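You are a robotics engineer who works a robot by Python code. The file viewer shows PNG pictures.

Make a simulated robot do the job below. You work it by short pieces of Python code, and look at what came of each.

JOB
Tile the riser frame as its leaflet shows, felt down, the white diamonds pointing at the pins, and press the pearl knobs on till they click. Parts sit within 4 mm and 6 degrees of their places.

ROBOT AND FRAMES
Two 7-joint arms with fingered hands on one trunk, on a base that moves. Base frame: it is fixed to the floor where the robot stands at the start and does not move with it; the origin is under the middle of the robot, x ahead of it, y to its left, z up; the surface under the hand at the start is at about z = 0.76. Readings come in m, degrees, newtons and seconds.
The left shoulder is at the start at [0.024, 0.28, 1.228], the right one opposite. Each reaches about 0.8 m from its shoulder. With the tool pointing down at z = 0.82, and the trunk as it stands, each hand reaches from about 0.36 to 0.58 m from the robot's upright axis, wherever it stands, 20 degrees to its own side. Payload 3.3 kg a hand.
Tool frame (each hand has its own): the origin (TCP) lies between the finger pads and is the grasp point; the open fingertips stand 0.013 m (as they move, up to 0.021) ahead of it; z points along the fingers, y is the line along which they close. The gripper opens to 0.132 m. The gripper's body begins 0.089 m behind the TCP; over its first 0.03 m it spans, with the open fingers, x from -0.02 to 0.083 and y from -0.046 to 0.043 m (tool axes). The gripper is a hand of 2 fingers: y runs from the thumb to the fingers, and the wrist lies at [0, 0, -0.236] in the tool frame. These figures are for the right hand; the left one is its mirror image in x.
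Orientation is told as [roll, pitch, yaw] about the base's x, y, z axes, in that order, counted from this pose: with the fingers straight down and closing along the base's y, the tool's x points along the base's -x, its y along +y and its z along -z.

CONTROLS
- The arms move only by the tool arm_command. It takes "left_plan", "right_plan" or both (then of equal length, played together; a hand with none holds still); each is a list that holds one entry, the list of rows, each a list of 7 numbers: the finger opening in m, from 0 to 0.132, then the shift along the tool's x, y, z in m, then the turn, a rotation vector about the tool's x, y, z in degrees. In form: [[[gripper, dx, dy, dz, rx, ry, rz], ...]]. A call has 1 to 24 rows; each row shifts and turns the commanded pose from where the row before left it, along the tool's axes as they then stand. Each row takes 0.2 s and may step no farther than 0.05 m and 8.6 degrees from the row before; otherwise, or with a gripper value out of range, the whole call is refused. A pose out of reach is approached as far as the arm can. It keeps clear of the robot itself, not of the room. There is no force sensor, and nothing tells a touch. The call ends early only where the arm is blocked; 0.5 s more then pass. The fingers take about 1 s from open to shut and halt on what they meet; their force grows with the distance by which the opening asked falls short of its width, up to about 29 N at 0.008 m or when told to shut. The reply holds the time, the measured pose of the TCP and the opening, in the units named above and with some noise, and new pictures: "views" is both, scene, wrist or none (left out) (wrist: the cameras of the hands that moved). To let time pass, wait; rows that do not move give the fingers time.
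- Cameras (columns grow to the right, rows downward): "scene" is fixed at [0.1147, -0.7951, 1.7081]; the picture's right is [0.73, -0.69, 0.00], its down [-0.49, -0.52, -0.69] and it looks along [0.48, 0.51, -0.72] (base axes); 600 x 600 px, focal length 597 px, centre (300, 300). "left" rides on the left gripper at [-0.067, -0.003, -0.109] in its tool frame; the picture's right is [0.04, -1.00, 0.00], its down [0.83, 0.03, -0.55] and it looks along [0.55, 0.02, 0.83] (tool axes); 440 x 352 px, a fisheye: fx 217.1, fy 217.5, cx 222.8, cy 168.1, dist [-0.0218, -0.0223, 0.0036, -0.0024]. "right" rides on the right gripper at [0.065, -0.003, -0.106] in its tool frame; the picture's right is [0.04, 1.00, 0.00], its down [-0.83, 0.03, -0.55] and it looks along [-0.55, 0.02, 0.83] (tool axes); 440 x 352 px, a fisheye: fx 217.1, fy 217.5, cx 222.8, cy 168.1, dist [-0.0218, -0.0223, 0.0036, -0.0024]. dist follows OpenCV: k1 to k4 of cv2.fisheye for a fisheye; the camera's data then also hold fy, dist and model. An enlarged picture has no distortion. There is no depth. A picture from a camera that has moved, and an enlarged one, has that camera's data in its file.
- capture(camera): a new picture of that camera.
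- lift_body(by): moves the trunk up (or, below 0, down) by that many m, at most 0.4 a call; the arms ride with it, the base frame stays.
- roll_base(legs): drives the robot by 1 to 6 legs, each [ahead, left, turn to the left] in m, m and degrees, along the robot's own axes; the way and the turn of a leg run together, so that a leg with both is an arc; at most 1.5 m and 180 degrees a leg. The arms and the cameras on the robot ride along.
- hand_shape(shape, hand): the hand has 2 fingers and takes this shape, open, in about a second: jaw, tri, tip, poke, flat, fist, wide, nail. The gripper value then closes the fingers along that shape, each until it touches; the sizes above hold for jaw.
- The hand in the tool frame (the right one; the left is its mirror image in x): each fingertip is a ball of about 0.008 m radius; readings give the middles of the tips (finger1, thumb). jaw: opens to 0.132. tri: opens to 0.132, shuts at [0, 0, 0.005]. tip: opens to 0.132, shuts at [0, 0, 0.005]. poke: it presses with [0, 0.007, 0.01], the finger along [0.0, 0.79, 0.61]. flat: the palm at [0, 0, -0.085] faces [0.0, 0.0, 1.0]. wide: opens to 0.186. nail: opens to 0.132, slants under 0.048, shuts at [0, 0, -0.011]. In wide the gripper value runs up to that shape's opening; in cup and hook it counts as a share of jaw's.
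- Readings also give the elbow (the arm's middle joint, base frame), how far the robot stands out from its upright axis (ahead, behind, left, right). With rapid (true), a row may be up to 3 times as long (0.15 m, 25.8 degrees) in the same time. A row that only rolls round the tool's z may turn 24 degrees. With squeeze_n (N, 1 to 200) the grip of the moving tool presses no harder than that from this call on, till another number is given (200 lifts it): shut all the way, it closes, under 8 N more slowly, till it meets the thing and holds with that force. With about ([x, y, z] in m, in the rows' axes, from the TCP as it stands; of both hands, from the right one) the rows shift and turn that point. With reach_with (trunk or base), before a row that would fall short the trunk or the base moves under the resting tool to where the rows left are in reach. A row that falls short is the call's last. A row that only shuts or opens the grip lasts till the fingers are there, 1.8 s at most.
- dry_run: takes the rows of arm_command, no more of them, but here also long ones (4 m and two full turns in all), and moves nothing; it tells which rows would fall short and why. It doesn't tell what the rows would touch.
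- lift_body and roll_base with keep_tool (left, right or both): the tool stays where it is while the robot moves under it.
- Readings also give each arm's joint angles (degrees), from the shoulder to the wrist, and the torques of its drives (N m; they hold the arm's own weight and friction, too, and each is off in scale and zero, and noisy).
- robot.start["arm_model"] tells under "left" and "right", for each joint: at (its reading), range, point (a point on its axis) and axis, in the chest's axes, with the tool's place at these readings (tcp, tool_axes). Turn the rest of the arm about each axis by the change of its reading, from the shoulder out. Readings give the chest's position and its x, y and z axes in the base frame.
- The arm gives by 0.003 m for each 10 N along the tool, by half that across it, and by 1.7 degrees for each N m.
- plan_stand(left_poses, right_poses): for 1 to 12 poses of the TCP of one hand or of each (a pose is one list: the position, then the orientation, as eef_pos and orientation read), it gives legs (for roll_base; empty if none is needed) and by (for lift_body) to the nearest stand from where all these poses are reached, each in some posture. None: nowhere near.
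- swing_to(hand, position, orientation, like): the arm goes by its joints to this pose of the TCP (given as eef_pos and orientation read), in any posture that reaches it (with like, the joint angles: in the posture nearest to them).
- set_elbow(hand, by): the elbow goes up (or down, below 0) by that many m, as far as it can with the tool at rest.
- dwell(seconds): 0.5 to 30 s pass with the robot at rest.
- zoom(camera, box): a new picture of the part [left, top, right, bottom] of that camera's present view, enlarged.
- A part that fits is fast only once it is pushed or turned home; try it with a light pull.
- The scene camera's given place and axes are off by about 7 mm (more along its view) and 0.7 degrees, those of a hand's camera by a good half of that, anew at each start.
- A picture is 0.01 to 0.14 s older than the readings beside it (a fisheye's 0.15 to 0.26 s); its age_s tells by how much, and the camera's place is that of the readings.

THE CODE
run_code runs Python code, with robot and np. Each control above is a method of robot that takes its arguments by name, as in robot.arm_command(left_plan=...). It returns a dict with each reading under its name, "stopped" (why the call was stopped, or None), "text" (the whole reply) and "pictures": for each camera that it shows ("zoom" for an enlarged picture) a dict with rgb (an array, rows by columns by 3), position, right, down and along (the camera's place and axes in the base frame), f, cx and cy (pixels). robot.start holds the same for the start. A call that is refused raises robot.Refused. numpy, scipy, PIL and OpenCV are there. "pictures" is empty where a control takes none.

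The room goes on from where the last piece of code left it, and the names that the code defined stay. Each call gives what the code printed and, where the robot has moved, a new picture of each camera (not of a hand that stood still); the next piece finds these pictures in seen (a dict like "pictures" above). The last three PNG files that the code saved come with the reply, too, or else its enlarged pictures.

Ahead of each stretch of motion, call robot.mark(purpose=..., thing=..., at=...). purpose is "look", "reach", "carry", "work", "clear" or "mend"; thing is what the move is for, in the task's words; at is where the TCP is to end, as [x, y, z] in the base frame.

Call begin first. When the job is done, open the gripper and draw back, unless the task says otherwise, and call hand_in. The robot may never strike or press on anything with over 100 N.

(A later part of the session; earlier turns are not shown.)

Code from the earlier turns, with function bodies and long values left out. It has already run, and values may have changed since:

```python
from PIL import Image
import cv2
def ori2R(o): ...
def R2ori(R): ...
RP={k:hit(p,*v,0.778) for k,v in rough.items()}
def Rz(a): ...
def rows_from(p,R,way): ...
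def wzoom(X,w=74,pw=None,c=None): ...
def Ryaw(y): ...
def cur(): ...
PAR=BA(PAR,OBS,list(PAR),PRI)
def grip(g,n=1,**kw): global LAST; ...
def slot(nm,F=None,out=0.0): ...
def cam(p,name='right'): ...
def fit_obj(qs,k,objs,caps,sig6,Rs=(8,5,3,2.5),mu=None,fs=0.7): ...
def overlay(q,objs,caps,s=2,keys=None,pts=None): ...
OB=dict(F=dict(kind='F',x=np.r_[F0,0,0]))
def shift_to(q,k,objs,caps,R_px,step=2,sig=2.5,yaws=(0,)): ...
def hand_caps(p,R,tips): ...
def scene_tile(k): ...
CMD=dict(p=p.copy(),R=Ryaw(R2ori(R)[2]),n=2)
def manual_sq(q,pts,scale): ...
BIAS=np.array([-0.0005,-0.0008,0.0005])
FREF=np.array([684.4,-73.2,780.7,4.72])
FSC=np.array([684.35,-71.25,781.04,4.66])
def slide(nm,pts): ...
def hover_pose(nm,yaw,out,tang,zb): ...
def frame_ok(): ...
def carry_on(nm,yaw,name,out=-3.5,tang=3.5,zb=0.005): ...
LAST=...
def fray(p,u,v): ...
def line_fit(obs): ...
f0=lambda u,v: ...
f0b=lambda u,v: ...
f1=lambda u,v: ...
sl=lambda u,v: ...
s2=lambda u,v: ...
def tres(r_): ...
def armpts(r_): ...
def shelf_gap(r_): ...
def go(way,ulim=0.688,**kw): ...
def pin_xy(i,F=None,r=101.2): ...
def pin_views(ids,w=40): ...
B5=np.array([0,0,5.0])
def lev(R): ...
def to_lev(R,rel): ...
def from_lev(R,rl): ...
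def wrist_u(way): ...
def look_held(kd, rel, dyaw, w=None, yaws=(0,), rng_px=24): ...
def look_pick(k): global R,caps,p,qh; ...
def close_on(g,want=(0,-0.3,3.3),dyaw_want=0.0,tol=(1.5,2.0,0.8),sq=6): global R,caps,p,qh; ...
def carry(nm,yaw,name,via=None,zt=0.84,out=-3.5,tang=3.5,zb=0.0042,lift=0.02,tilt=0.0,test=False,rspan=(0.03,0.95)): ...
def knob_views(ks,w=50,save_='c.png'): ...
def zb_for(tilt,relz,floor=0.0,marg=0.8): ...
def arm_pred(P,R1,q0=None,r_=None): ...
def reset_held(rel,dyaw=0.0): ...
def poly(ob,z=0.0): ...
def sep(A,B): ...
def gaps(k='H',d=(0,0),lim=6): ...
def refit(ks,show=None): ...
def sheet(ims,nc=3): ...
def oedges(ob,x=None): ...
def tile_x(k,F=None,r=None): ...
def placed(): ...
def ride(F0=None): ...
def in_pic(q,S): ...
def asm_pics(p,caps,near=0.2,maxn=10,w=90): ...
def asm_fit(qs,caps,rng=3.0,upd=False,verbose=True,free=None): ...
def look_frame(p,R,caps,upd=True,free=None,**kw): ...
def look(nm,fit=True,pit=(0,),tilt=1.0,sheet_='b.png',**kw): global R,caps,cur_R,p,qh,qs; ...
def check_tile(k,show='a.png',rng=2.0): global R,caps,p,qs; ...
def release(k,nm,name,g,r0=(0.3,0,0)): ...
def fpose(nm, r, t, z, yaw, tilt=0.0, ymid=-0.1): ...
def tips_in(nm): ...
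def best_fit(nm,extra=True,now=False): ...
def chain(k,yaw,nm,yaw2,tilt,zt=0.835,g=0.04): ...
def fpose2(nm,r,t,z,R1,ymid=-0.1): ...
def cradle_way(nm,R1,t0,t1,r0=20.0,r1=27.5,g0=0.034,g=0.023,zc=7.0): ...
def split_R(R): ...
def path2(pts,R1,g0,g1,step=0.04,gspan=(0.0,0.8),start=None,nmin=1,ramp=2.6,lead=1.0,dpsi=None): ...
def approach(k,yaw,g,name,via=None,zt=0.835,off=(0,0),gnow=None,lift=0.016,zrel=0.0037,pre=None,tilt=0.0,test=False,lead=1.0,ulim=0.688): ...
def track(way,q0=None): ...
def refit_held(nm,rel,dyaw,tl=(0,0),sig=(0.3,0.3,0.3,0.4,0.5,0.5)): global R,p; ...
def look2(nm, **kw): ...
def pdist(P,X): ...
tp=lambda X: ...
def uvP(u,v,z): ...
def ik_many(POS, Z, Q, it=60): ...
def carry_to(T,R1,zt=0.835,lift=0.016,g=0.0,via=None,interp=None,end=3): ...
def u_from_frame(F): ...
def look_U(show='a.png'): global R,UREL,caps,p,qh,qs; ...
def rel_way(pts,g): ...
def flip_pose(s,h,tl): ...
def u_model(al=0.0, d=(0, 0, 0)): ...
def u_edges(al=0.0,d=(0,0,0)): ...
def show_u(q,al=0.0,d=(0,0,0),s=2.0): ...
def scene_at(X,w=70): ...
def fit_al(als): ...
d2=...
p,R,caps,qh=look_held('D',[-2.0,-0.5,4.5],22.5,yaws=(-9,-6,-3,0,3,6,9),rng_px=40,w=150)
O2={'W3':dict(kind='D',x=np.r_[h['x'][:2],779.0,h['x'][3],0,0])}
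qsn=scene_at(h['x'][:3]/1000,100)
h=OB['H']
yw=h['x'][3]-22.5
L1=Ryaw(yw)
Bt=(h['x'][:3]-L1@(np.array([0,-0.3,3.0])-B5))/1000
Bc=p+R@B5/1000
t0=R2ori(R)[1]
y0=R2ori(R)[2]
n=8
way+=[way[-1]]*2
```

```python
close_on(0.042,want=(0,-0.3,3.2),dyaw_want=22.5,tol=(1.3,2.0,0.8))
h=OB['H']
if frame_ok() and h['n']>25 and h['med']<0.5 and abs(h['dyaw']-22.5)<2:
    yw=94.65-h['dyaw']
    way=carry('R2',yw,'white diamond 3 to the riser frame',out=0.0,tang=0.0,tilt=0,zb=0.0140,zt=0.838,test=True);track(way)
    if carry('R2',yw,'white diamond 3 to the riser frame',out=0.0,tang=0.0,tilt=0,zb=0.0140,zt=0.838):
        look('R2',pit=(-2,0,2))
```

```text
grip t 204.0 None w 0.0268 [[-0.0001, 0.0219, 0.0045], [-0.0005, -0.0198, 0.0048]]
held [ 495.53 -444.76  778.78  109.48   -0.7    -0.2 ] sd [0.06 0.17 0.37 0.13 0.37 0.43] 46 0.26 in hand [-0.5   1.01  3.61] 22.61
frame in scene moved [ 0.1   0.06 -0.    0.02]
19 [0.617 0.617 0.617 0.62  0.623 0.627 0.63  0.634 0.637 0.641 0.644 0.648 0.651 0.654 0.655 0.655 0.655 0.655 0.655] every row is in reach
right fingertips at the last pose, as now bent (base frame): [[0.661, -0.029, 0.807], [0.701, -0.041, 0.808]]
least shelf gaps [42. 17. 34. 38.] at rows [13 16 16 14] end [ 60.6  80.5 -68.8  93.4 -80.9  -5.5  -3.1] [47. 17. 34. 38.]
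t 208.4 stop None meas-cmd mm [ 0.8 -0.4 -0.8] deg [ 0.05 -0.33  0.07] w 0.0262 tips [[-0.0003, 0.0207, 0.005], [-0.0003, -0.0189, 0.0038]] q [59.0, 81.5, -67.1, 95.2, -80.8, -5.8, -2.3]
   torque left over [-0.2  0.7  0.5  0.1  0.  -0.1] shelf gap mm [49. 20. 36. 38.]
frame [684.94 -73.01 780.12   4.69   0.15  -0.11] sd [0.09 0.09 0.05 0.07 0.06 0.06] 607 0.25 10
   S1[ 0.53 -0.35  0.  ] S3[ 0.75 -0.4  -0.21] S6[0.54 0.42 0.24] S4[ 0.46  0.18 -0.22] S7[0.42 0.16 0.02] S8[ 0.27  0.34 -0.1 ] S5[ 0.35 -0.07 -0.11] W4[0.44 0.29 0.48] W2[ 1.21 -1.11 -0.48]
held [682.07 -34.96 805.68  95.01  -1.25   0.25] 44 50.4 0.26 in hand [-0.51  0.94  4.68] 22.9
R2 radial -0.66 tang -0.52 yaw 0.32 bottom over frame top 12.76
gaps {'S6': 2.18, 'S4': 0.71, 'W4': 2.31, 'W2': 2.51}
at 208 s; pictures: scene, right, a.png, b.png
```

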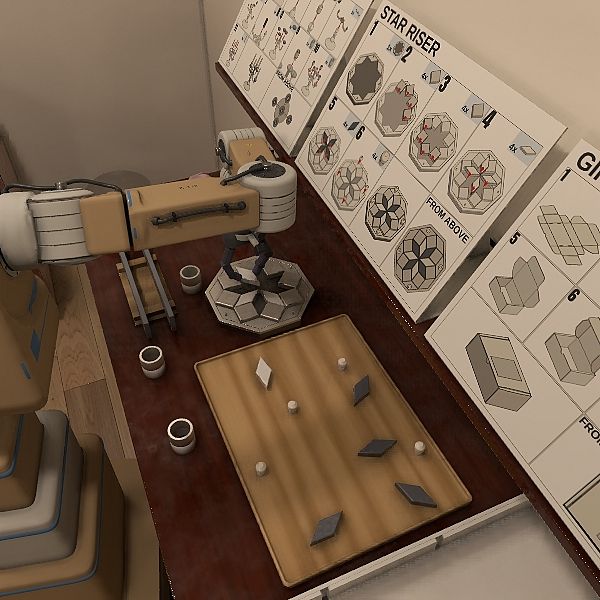

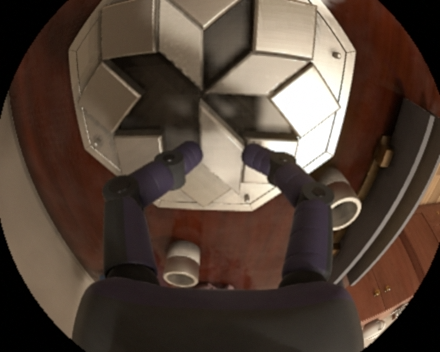

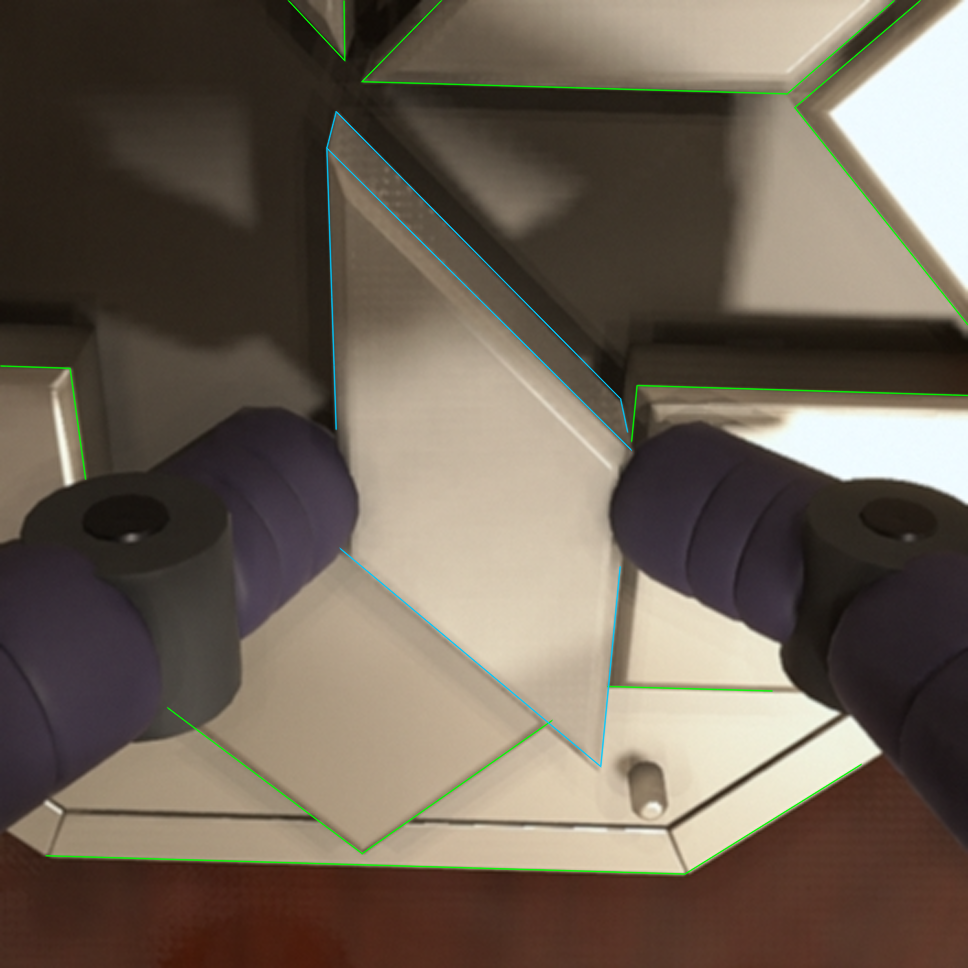

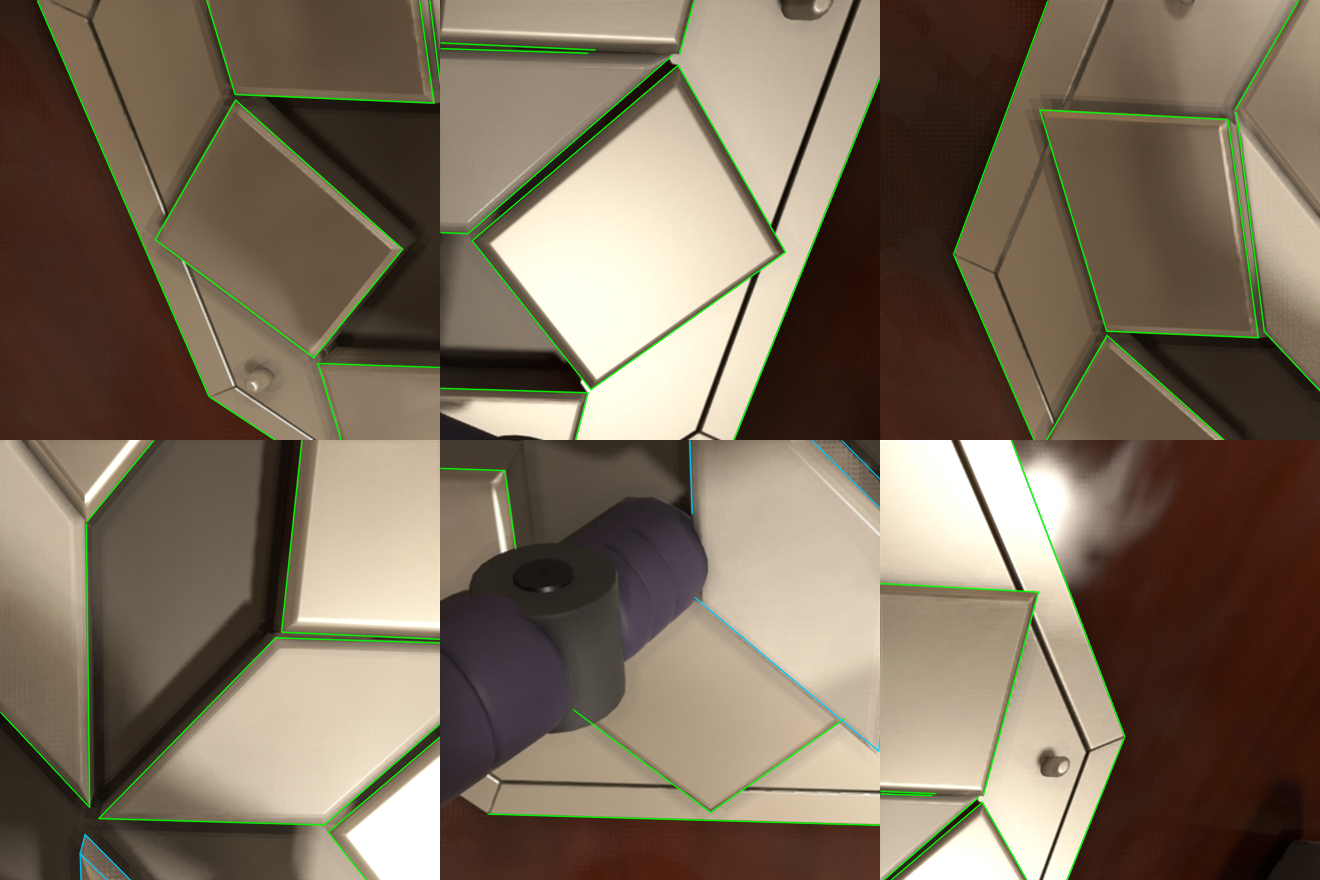

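```python
zb=zb_for(0,4.6,floor=8.7,marg=0.2);print(zb)
robot.mark(purpose='carry',thing='white diamond 3 into its slot',at=[float(p[0]-0.001),float(p[1]+0.001),float(p[2]-0.007)])
go(slide('R2',[(0.2,0.25,11.6),(0.4,0.25,9.8),(0.5,0.25,7.8),(0.5,0.25,zb)]))
look2('R2')
```

```text
5.900000000000002
t 209.7 stop None meas-cmd mm [ 0.6 -1.1 -0.2] deg [-0.02 -0.26  0.31] w 0.0262 tips [[-0.0003, 0.0207, 0.005], [-0.0003, -0.0189, 0.0038]] q [58.1, 81.1, -67.5, 95.1, -79.6, -6.2, -2.3]
   torque left over [ 0.1 -0.5  0.2 -0.  -0.  -0.1] shelf gap mm [53. 20. 36. 38.]
frame [685.32 -73.97 780.13   4.62   0.06  -0.09] sd [0.09 0.09 0.05 0.07 0.06 0.06] 562 0.25 10
   S1[ 0.51 -0.35 -0.  ] S3[ 0.74 -0.41 -0.22] S6[0.58 0.39 0.33] S4[ 0.44  0.2  -0.21] S7[0.37 0.23 0.03] S8[ 0.29  0.3  -0.11] S5[ 0.31 -0.05 -0.09] W4[0.41 0.28 0.46] W2[ 1.17 -1.15 -0.64]
R2 radial 0.62 tang 0.60 yaw 0.32 bottom over frame top 6.16
gaps {'S6': 0.69, 'S4': 1.24, 'W4': 2.03, 'W2': 1.88}
held [681.35 -34.7  798.8   94.91  -1.36   0.46] 45 0.22 in hand [-0.55  0.87  4.96] 22.88
R2 radial 0.59 tang 0.49 yaw 0.30 bottom over frame top 5.87
gaps {'S6': 0.8, 'S4': 1.16, 'W4': 2.04, 'W2': 1.96}
at 210 s; pictures: scene, right, a.png
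```

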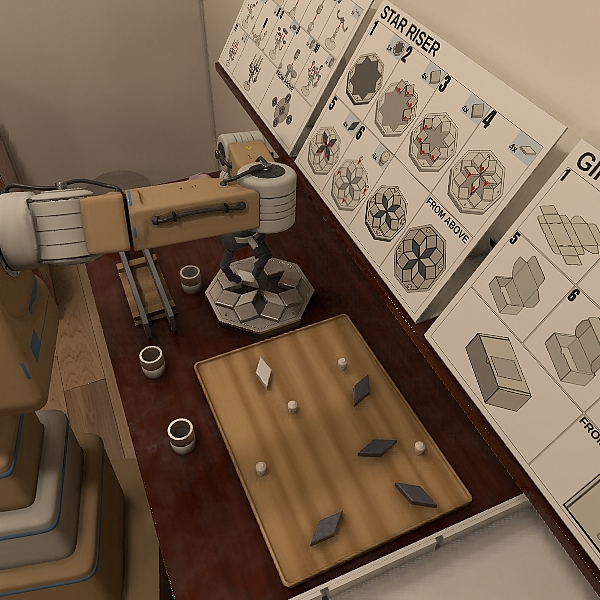

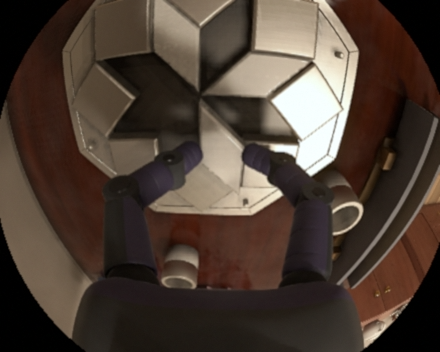

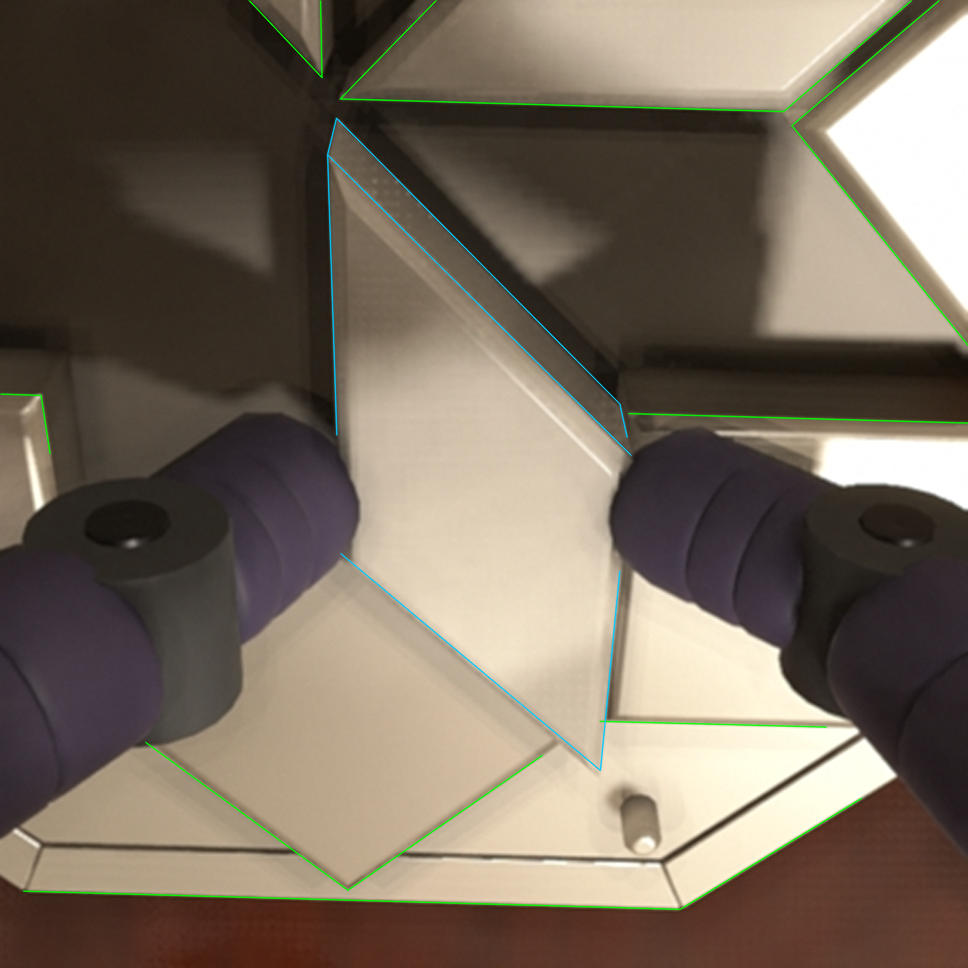

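```python
release('W3','R2','white diamond 3',0.034,r0=(0.0,0.2,0))
frame_ok()
for nm in ('R1','R3'): print(nm,best_fit(nm))
```

```text
grip t 210.8 None w 0.0343 [[-0.0006, 0.0244, 0.0048], [0.0, -0.0251, 0.0045]]
frame [685.25 -74.09 780.3    4.63   0.07  -0.1 ] sd [0.09 0.09 0.05 0.07 0.06 0.06] 610 0.25 10
   S1[ 0.49 -0.38  0.01] S3[ 0.7  -0.41 -0.26] S6[0.52 0.34 0.22] S4[-0.01  0.71 -0.28] S7[0.47 0.05 0.03] S8[ 0.27  0.35 -0.14] S5[ 0.36 -0.1  -0.02] W4[0.36 0.27 0.43] W2[ 1.2  -1.09 -0.64]
W3 R2 radial -0.28 tang -0.71 yaw -0.41 top over frame 8.74 tilt 0.0 -0.0 30 0.11
gaps {'S6': 2.14, 'S4': -0.36, 'W4': 2.11, 'W2': 2.24}
frame in scene moved [ 0.05  0.09 -0.    0.06]
R1 (array([ 0.62, -0.22,  0.02]), {'S4': 1.06, 'S7': 0.49, 'W4': 2.38, 'W3': 0.49, 'R0': 1.07})
R3 (array([-0.12, -0.  ,  0.11]), {'S1': 1.02, 'S6': 1.02, 'W4': 1.02, 'W3': 1.03, 'R0': 1.8})
at 211 s; pictures: scene, right, a.png
```

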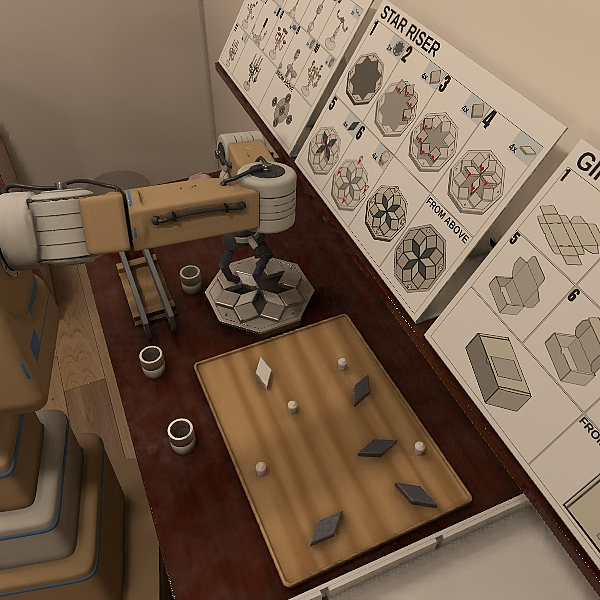

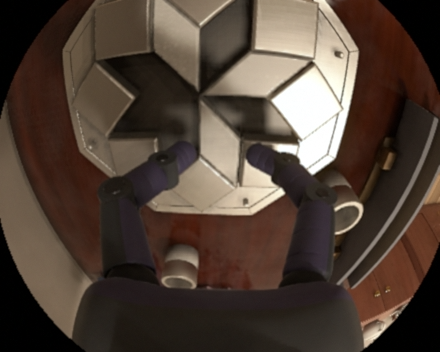

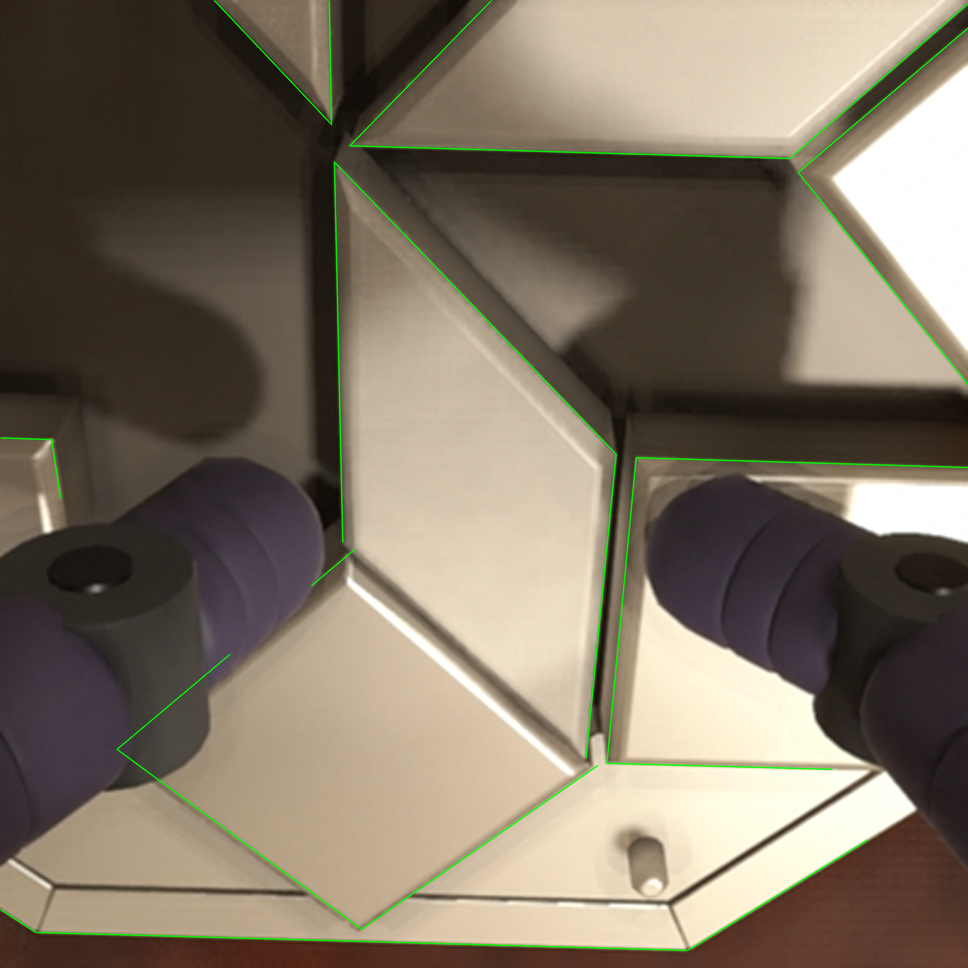

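```python
OB['S4']['rel3']=np.array([0.4,0.15,-0.2])
_,ang=slot('R2',OB['F']['x'])
R1=Ryaw(ang);way=cradle_way('R2',R1,-0.4,0.0,r0=20.0,r1=29.0,zc=7.0);print(len(way),wrist_u(way).round(3));track(way)
robot.mark(purpose='work',thing='white diamond 3: push it home in its slot',at=[float(v) for v in way[-1][1]])
if go(way):
    check_tile('W3',rng=3.0);print(tips_in('R2'))
    for nm in ('R1','R3'): print(nm,best_fit(nm))
```

```text
13 [0.654 0.655 0.658 0.661 0.663 0.663 0.663 0.663 0.661 0.66  0.659 0.659 0.659]
least shelf gaps [42.  7. 27. 38.] at rows [4 7 7 0] end [ 56.1  81.3 -68.8  92.6 -76.2  -5.7 -27.7] [53. 10. 29. 38.]
t 213.4 stop None meas-cmd mm [-0.8  0.4  1. ] deg [ 0.14 -0.25 -0.01] w 0.0221 tips [[0.0001, 0.0198, 0.0052], [-0.0003, -0.02, 0.0047]] q [55.9, 82.0, -68.5, 94.3, -76.2, -5.8, -26.2]
   torque left over [-0.2  0.4  0.2 -0.1 -0.   0. ] shelf gap mm [55. 14. 32. 38.]
frame [684.28 -73.16 781.47   4.72   0.21   0.01] sd [0.09 0.1  0.05 0.07 0.06 0.06] 493 0.27 10
   S1[ 0.4  -0.25  0.04] S3[ 0.69 -0.36 -0.15] S2[ 0.8  -0.35 -0.35] S6[0.52 0.34 0.26] S4[ 0.13 -0.31 -0.24] S7[ 0.35  0.17 -0.14] S8[ 0.16  0.32 -0.17] S5[ 0.29 -0.02 -0.08] W4[0.36 0.3  0.49] W2[ 1.37 -0.97 -0.12]
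W3 R2 radial 1.10 tang 0.63 yaw 1.01 top over frame 8.82 tilt 0.0 0.0 24 0.27
gaps {'S6': -0.05, 'S4': 1.15, 'W4': 2.63, 'W2': 2.74}
(array([[ 29.38,  20.18,   6.58],
       [ 29.52, -19.62,   7.1 ]]), array([29.35,  0.38,  6.79]))
R1 (array([-0.18,  0.06, -0.03]), {'S4': 1.03, 'S7': 1.09, 'W4': 1.73, 'W3': 1.09, 'R0': 1.03})
R3 (array([0.19, 0.15, 0.01]), {'S1': 0.81, 'S6': 0.96, 'W4': 0.96, 'W3': 0.8, 'R0': 2.12})
at 213 s; pictures: scene, right, a.png
```

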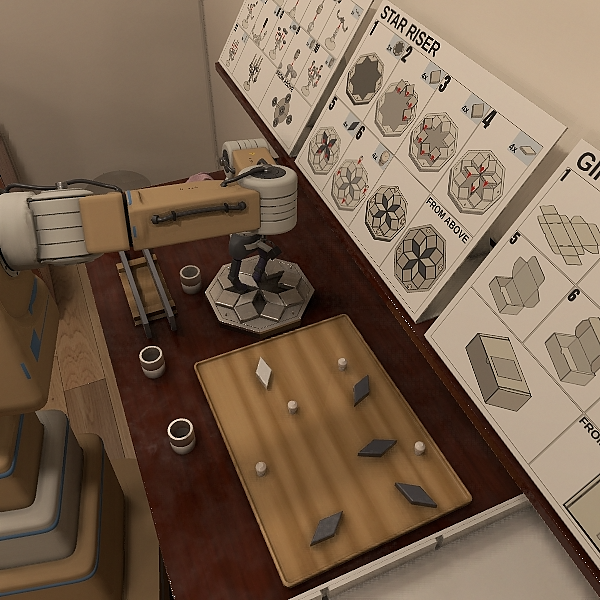

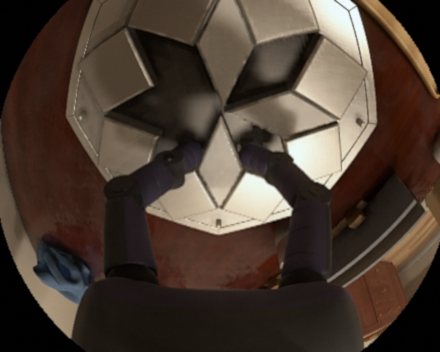

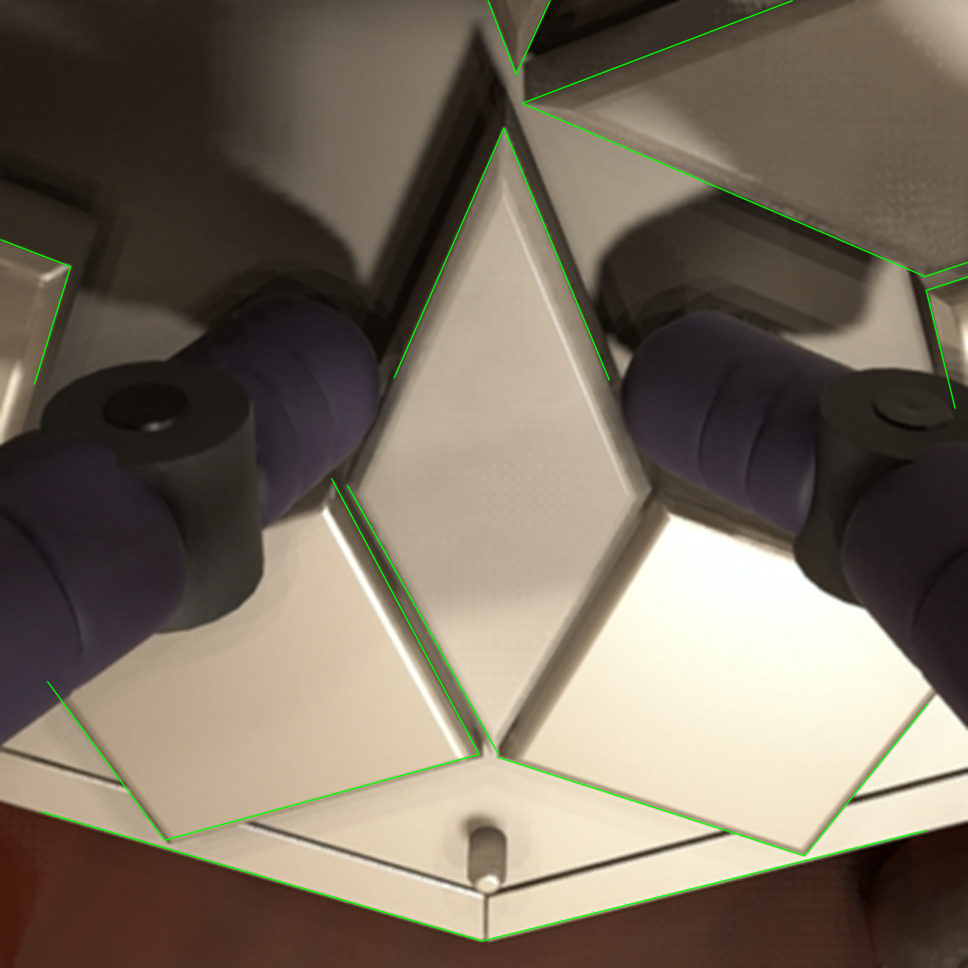

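```python
def approach(k,yaw,g,name,via=None,zt=0.835,off=(0,0),gnow=None,lift=0.016,zrel=0.0037,back=None,tilt=0.0,test=False,lead=1.0,ulim=0.688):
    p,R=CMD['p'],CMD['R'];R1=ori2R([0,tilt,yaw]);L1=Ryaw(yaw)
    T=np.r_[RP[k][:2],RP[k][2]+zrel]-L1@[off[0]/1000,off[1]/1000-0.0008,0]+BIAS+(L1-R1)@B5/1000
    gnow=g if gnow is None else gnow;way=[]
    if back is not None: way=[(gnow,p+back*0.7,R),(gnow,p+back,R)];p=p+back
    s0=p+[0,0,lift];d=T-p;d[2]=0;u=d/np.linalg.norm(d)
    mid=[np.r_[(s0+u*0.035)[:2],max(zt-0.008,s0[2]+0.008)]]+([np.r_[via,zt]] if via is not None else [np.r_[(p+d/2)[:2],zt]])+[np.r_[(T-u*0.03)[:2],max(zt-0.012,T[2]+0.03)]]
    way+=[(gnow,p+(s0-p)*0.4,R),(gnow,s0,R)]+path2(mid+[T+[0,0,0.018]],R1,gnow,g,start=(s0,R),step=0.047,gspan=(0.05,0.5),lead=lead)
    way+=[(g,T+[0,0,0.009],R1),(g,T+[0,0,0.002],R1),(g,T,R1),(g,T,R1),(g,T,R1)]
    if test: print(len(way),wrist_u(way).max().round(3),robot.dry_run(right_plan=[rows_from(CMD['p'],R,way[:24])])['text'].split('\n')[0]);return way
    if len(way)>24: print('too long',len(way));return False
    robot.mark(purpose='reach',thing=name,at=[float(v) for v in T])
    return go(way,far=True,ulim=ulim)
def scene_asm(show='c.png'):
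    # every seated tile, as the fixed camera sees it
    q=scene_at(np.r_[FREF[:2]/1000,0.785],100);p,R=cur();cp_=hand_caps(p,R,LAST['right_fingertips']);F=np.r_[FSC[:4],0,0]
    O={k:dict(OB[k],x=tile_x(k,F)) for k in placed()};O['F']=dict(kind='F',x=F)
    Image.fromarray(overlay(q,O,cp_,1.5)).save(show)
ok=scene_tile('W1');print(ok,PAR['W1'])
_,ang=slot('R2',OB['F']['x'])
kw=dict(gnow=0.027,off=(0,0.5),tilt=-15,zrel=0.0027,lift=0.022,back=Rz(ang)@[-0.0045,0,0],zt=0.832)
chain('W1',81.4,'R0',27.2,-15)
way=approach('W1',PAR['W1'][2]+22.5,0.040,'white diamond 4',test=True,**kw);q_=track(way)
if approach('W1',PAR['W1'][2]+22.5,0.040,'white diamond 4',**kw):
    look_pick('W1');scene_asm()
```

```text
scene W1 shift [ 0.7   1.93 -0.06] 62 0.19
False [ 549.8166 -243.2477   58.9346]
every row is in reach
17 0.66 every row is in reach
least shelf gaps [41.  9. 28. 38.] at rows [3 0 1 0] end [  71.4  132.7 -121.9  117.3  -31.5    4.2  -46.9] [103.  66. 104. 156.]
t 216.9 stop None meas-cmd mm [-0.3  0.9  0.4] deg [0.21 0.05 0.11] w 0.0376 tips [[0.0003, 0.0289, 0.0051], [-0.0004, -0.0275, 0.0049]] q [65.8, 131.4, -121.8, 118.3, -25.7, 4.8, -45.5]
   torque left over [-0.1 -0.6  0.2 -0.1 -0.1 -0.2] shelf gap mm [105.  70. 106. 153.]
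held [ 550.22 -242.42  778.98   58.85   -0.41    0.18] sd [0.07 0.26 0.29 0.2  0.33 0.37] 50 0.14 in hand [-0.91 -1.38  3.61] -22.67
at 217 s; pictures: scene, right, a.png, c.png
```

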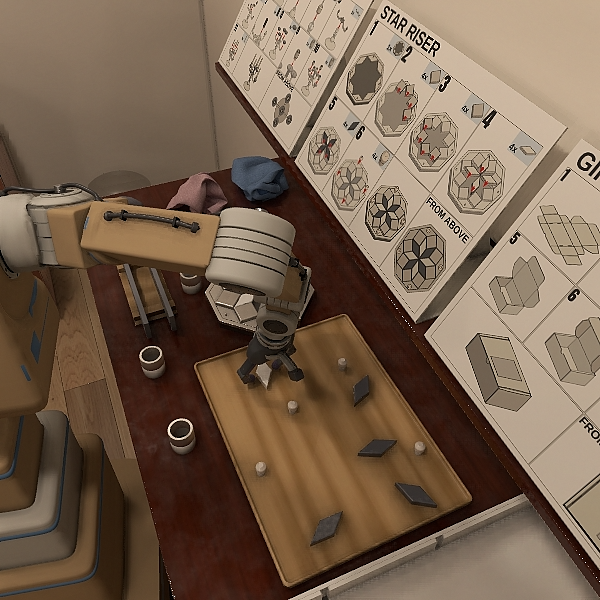

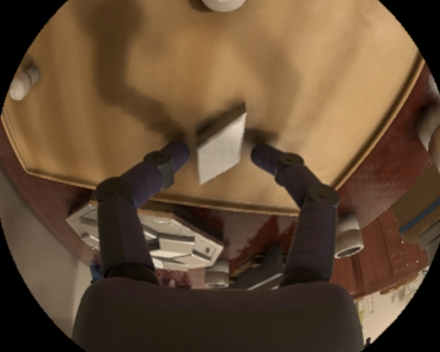

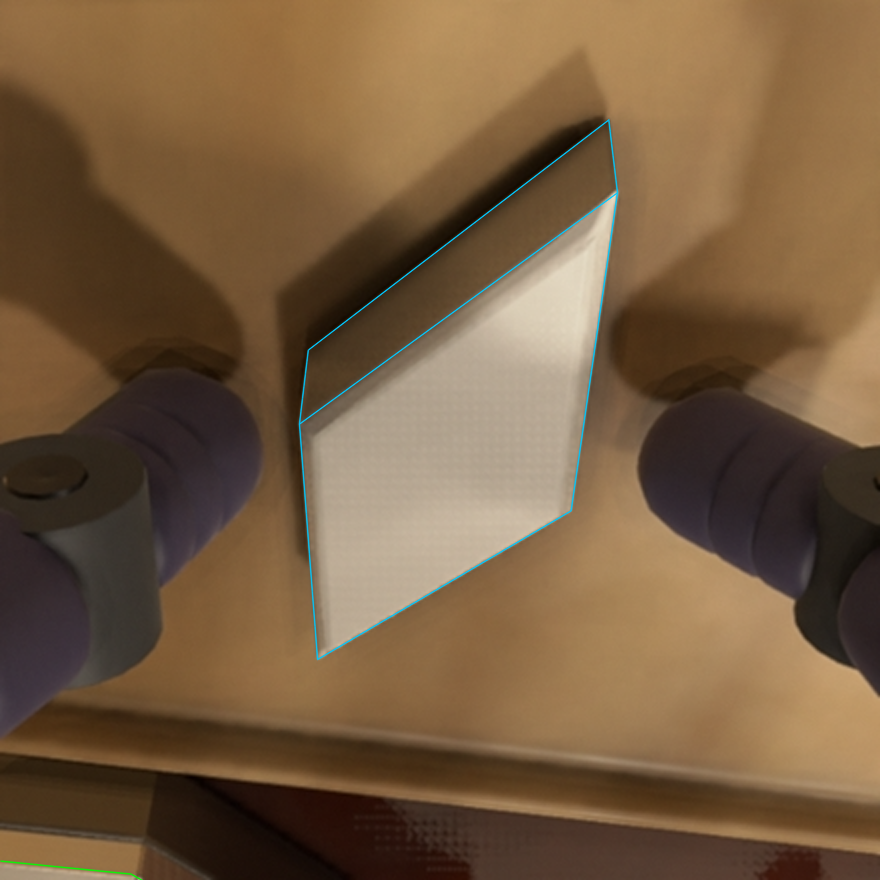

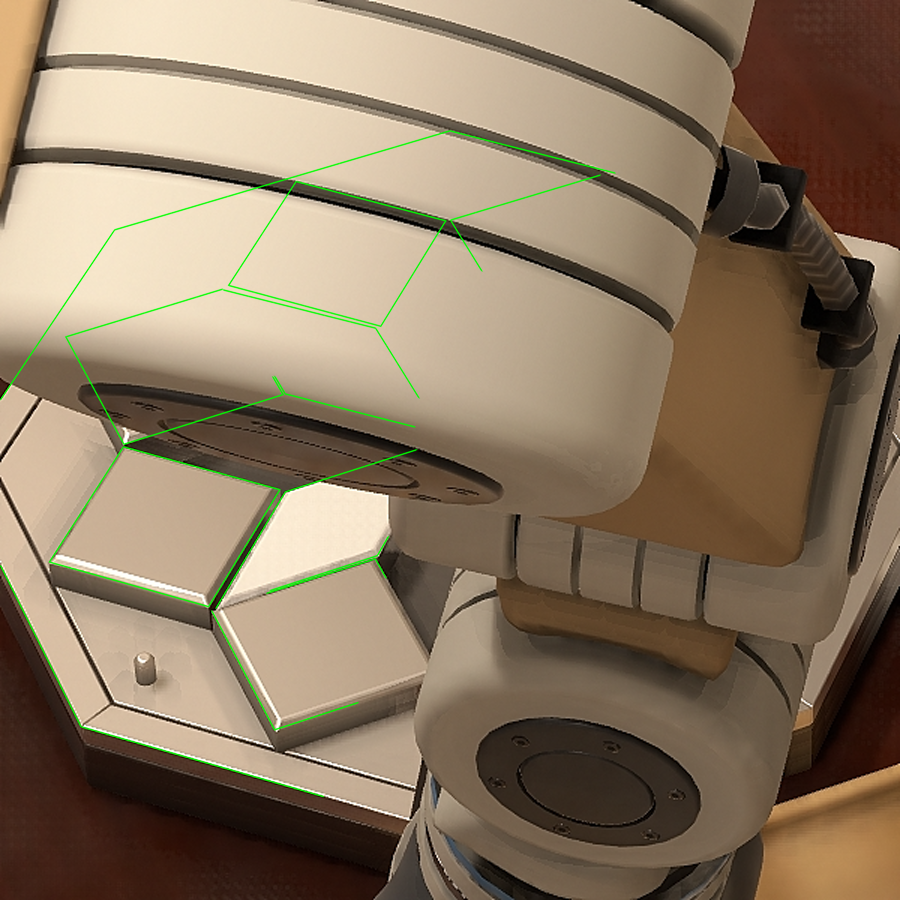

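```python
def wrist_asm(show='c.png',w=150):
    p,R=cur();cp_=hand_caps(p,R,LAST['right_fingertips']);q=cam(wzoom(np.r_[FREF[:2]/1000,0.785],w));F=np.r_[FREF[:4],0,0]
    O={k:dict(OB[k],x=tile_x(k,F)) for k in placed()};O['F']=dict(kind='F',x=F)
    Image.fromarray(overlay(q,O,cp_,2.2)).save(show)
wrist_asm()
close_on(0.040,want=(-0.3,-0.8,3.2),dyaw_want=-22.6,tol=(0.5,2.0,0.8))
```

```text
t 217.2 stop None meas-cmd mm [-0.8  0.1  0.6] deg [0.19 0.04 0.18] w 0.0376 tips [[0.0003, 0.0289, 0.0051], [-0.0004, -0.0275, 0.0049]] q [65.8, 131.4, -121.8, 118.4, -25.7, 4.7, -45.4]
   torque left over [ 0.  -0.6  0.1 -0.3 -0.1 -0.1] shelf gap mm [106.  70. 106. 153.]
grip t 218.2 None w 0.0247 [[-0.0001, 0.0221, 0.0054], [-0.0002, -0.0201, 0.005]]
held [ 547.36 -244.21  779.24   59.04   -0.34    0.25] sd [0.09 0.29 0.36 0.23 0.33 0.39] 45 0.15 in hand [-0.22  1.09  3.51] -22.42
at 218 s; pictures: scene, right, c.png, b.png
```

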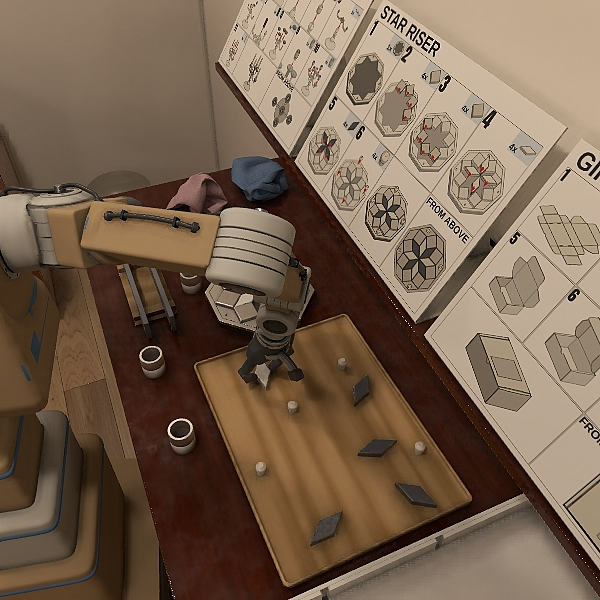

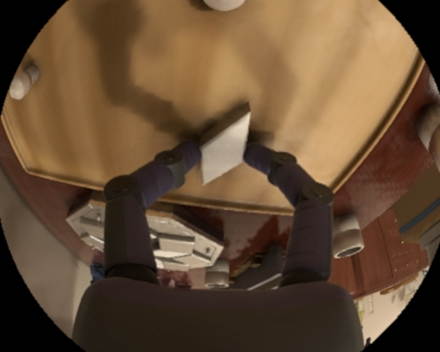

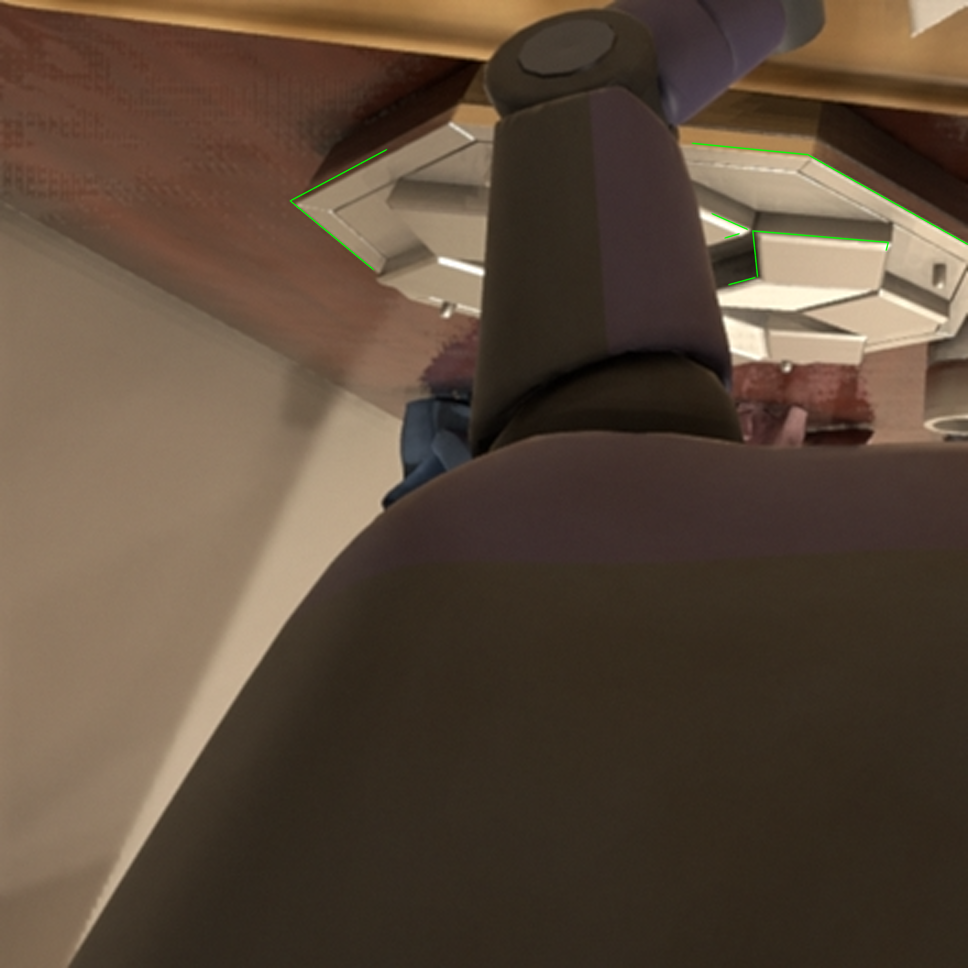

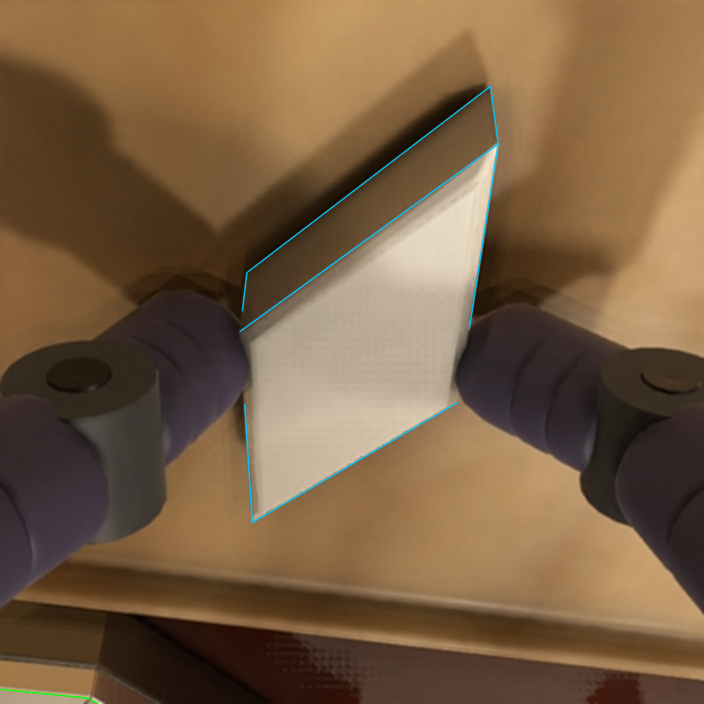

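```python
import inspect
way=carry('R0',27.1,'white diamond 4 to the riser frame',out=0,tang=0,tilt=-15,zb=0.0145,zt=0.833,test=True)
print(track(way))
```

```text
14 [0.611 0.611 0.61  0.614 0.623 0.632 0.643 0.653 0.659 0.663 0.663 0.663 0.663 0.663] every row is in reach
right fingertips at the last pose, as now bent (base frame): [[0.714, -0.051, 0.807], [0.733, -0.089, 0.807]]
least shelf gaps [37. 13. 35. 49.] at rows [ 9 11 11 11] end [ 58.2  95.2 -78.6 103.9 -56.2 -11.7  37.3] [44. 13. 35. 49.]
[np.float64(58.2), np.float64(95.2), np.float64(-78.6), np.float64(103.9), np.float64(-56.2), np.float64(-11.7), np.float64(37.3)]
at 218 s; pictures: scene
```

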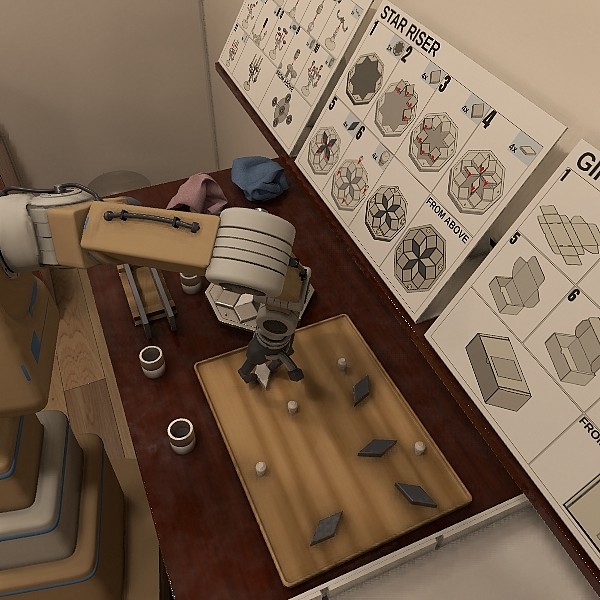

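```python
ok=carry('R0',27.1,'white diamond 4 to the riser frame',out=0,tang=0,tilt=-15,zb=0.0145,zt=0.833)
print(ok)
if ok: look('R0',pit=(-2,0,2))
```

```text
t 221.1 stop None meas-cmd mm [-0.8  1.2  0.5] deg [-0.15 -0.14  0.07] w 0.0246 tips [[-0.0001, 0.0221, 0.0054], [0.0005, -0.0197, 0.0048]] q [59.5, 96.1, -79.6, 105.8, -56.4, -12.3, 38.1]
   torque left over [ 0.3  0.6  0.   0.1  0.  -0. ] shelf gap mm [46. 18. 39. 50.]
True
frame [684.37 -73.6  781.19   4.63  -0.01  -0.14] sd [0.09 0.09 0.05 0.08 0.06 0.06] 583 0.27 10
   S1[ 0.61 -0.23 -0.01] S3[ 0.8  -0.45 -0.14] S2[ 0.8  -0.38 -0.32] S6[0.54 0.57 0.25] S4[ 0.54 -0.31 -0.22] S7[0.31 0.31 0.02] S8[0.25 0.36 0.  ] S5[ 0.25 -0.1  -0.09] W4[0.66 0.33 0.54] W2[ 1.26 -1.37 -0.57] W3[1.09 0.61 0.75]
held [722.25 -68.83 808.47   3.95   0.61  -1.19] 40 49.4 0.17 in hand [-0.22  1.06  3.58] -23.28
R0 radial -0.36 tang 1.83 yaw -0.68 bottom over frame top 14.48
gaps {'S7': -0.3, 'S5': 2.55, 'W4': 3.08, 'W2': 4.98, 'W3': 0.82}
at 221 s; pictures: scene, right, a.png, b.png
```

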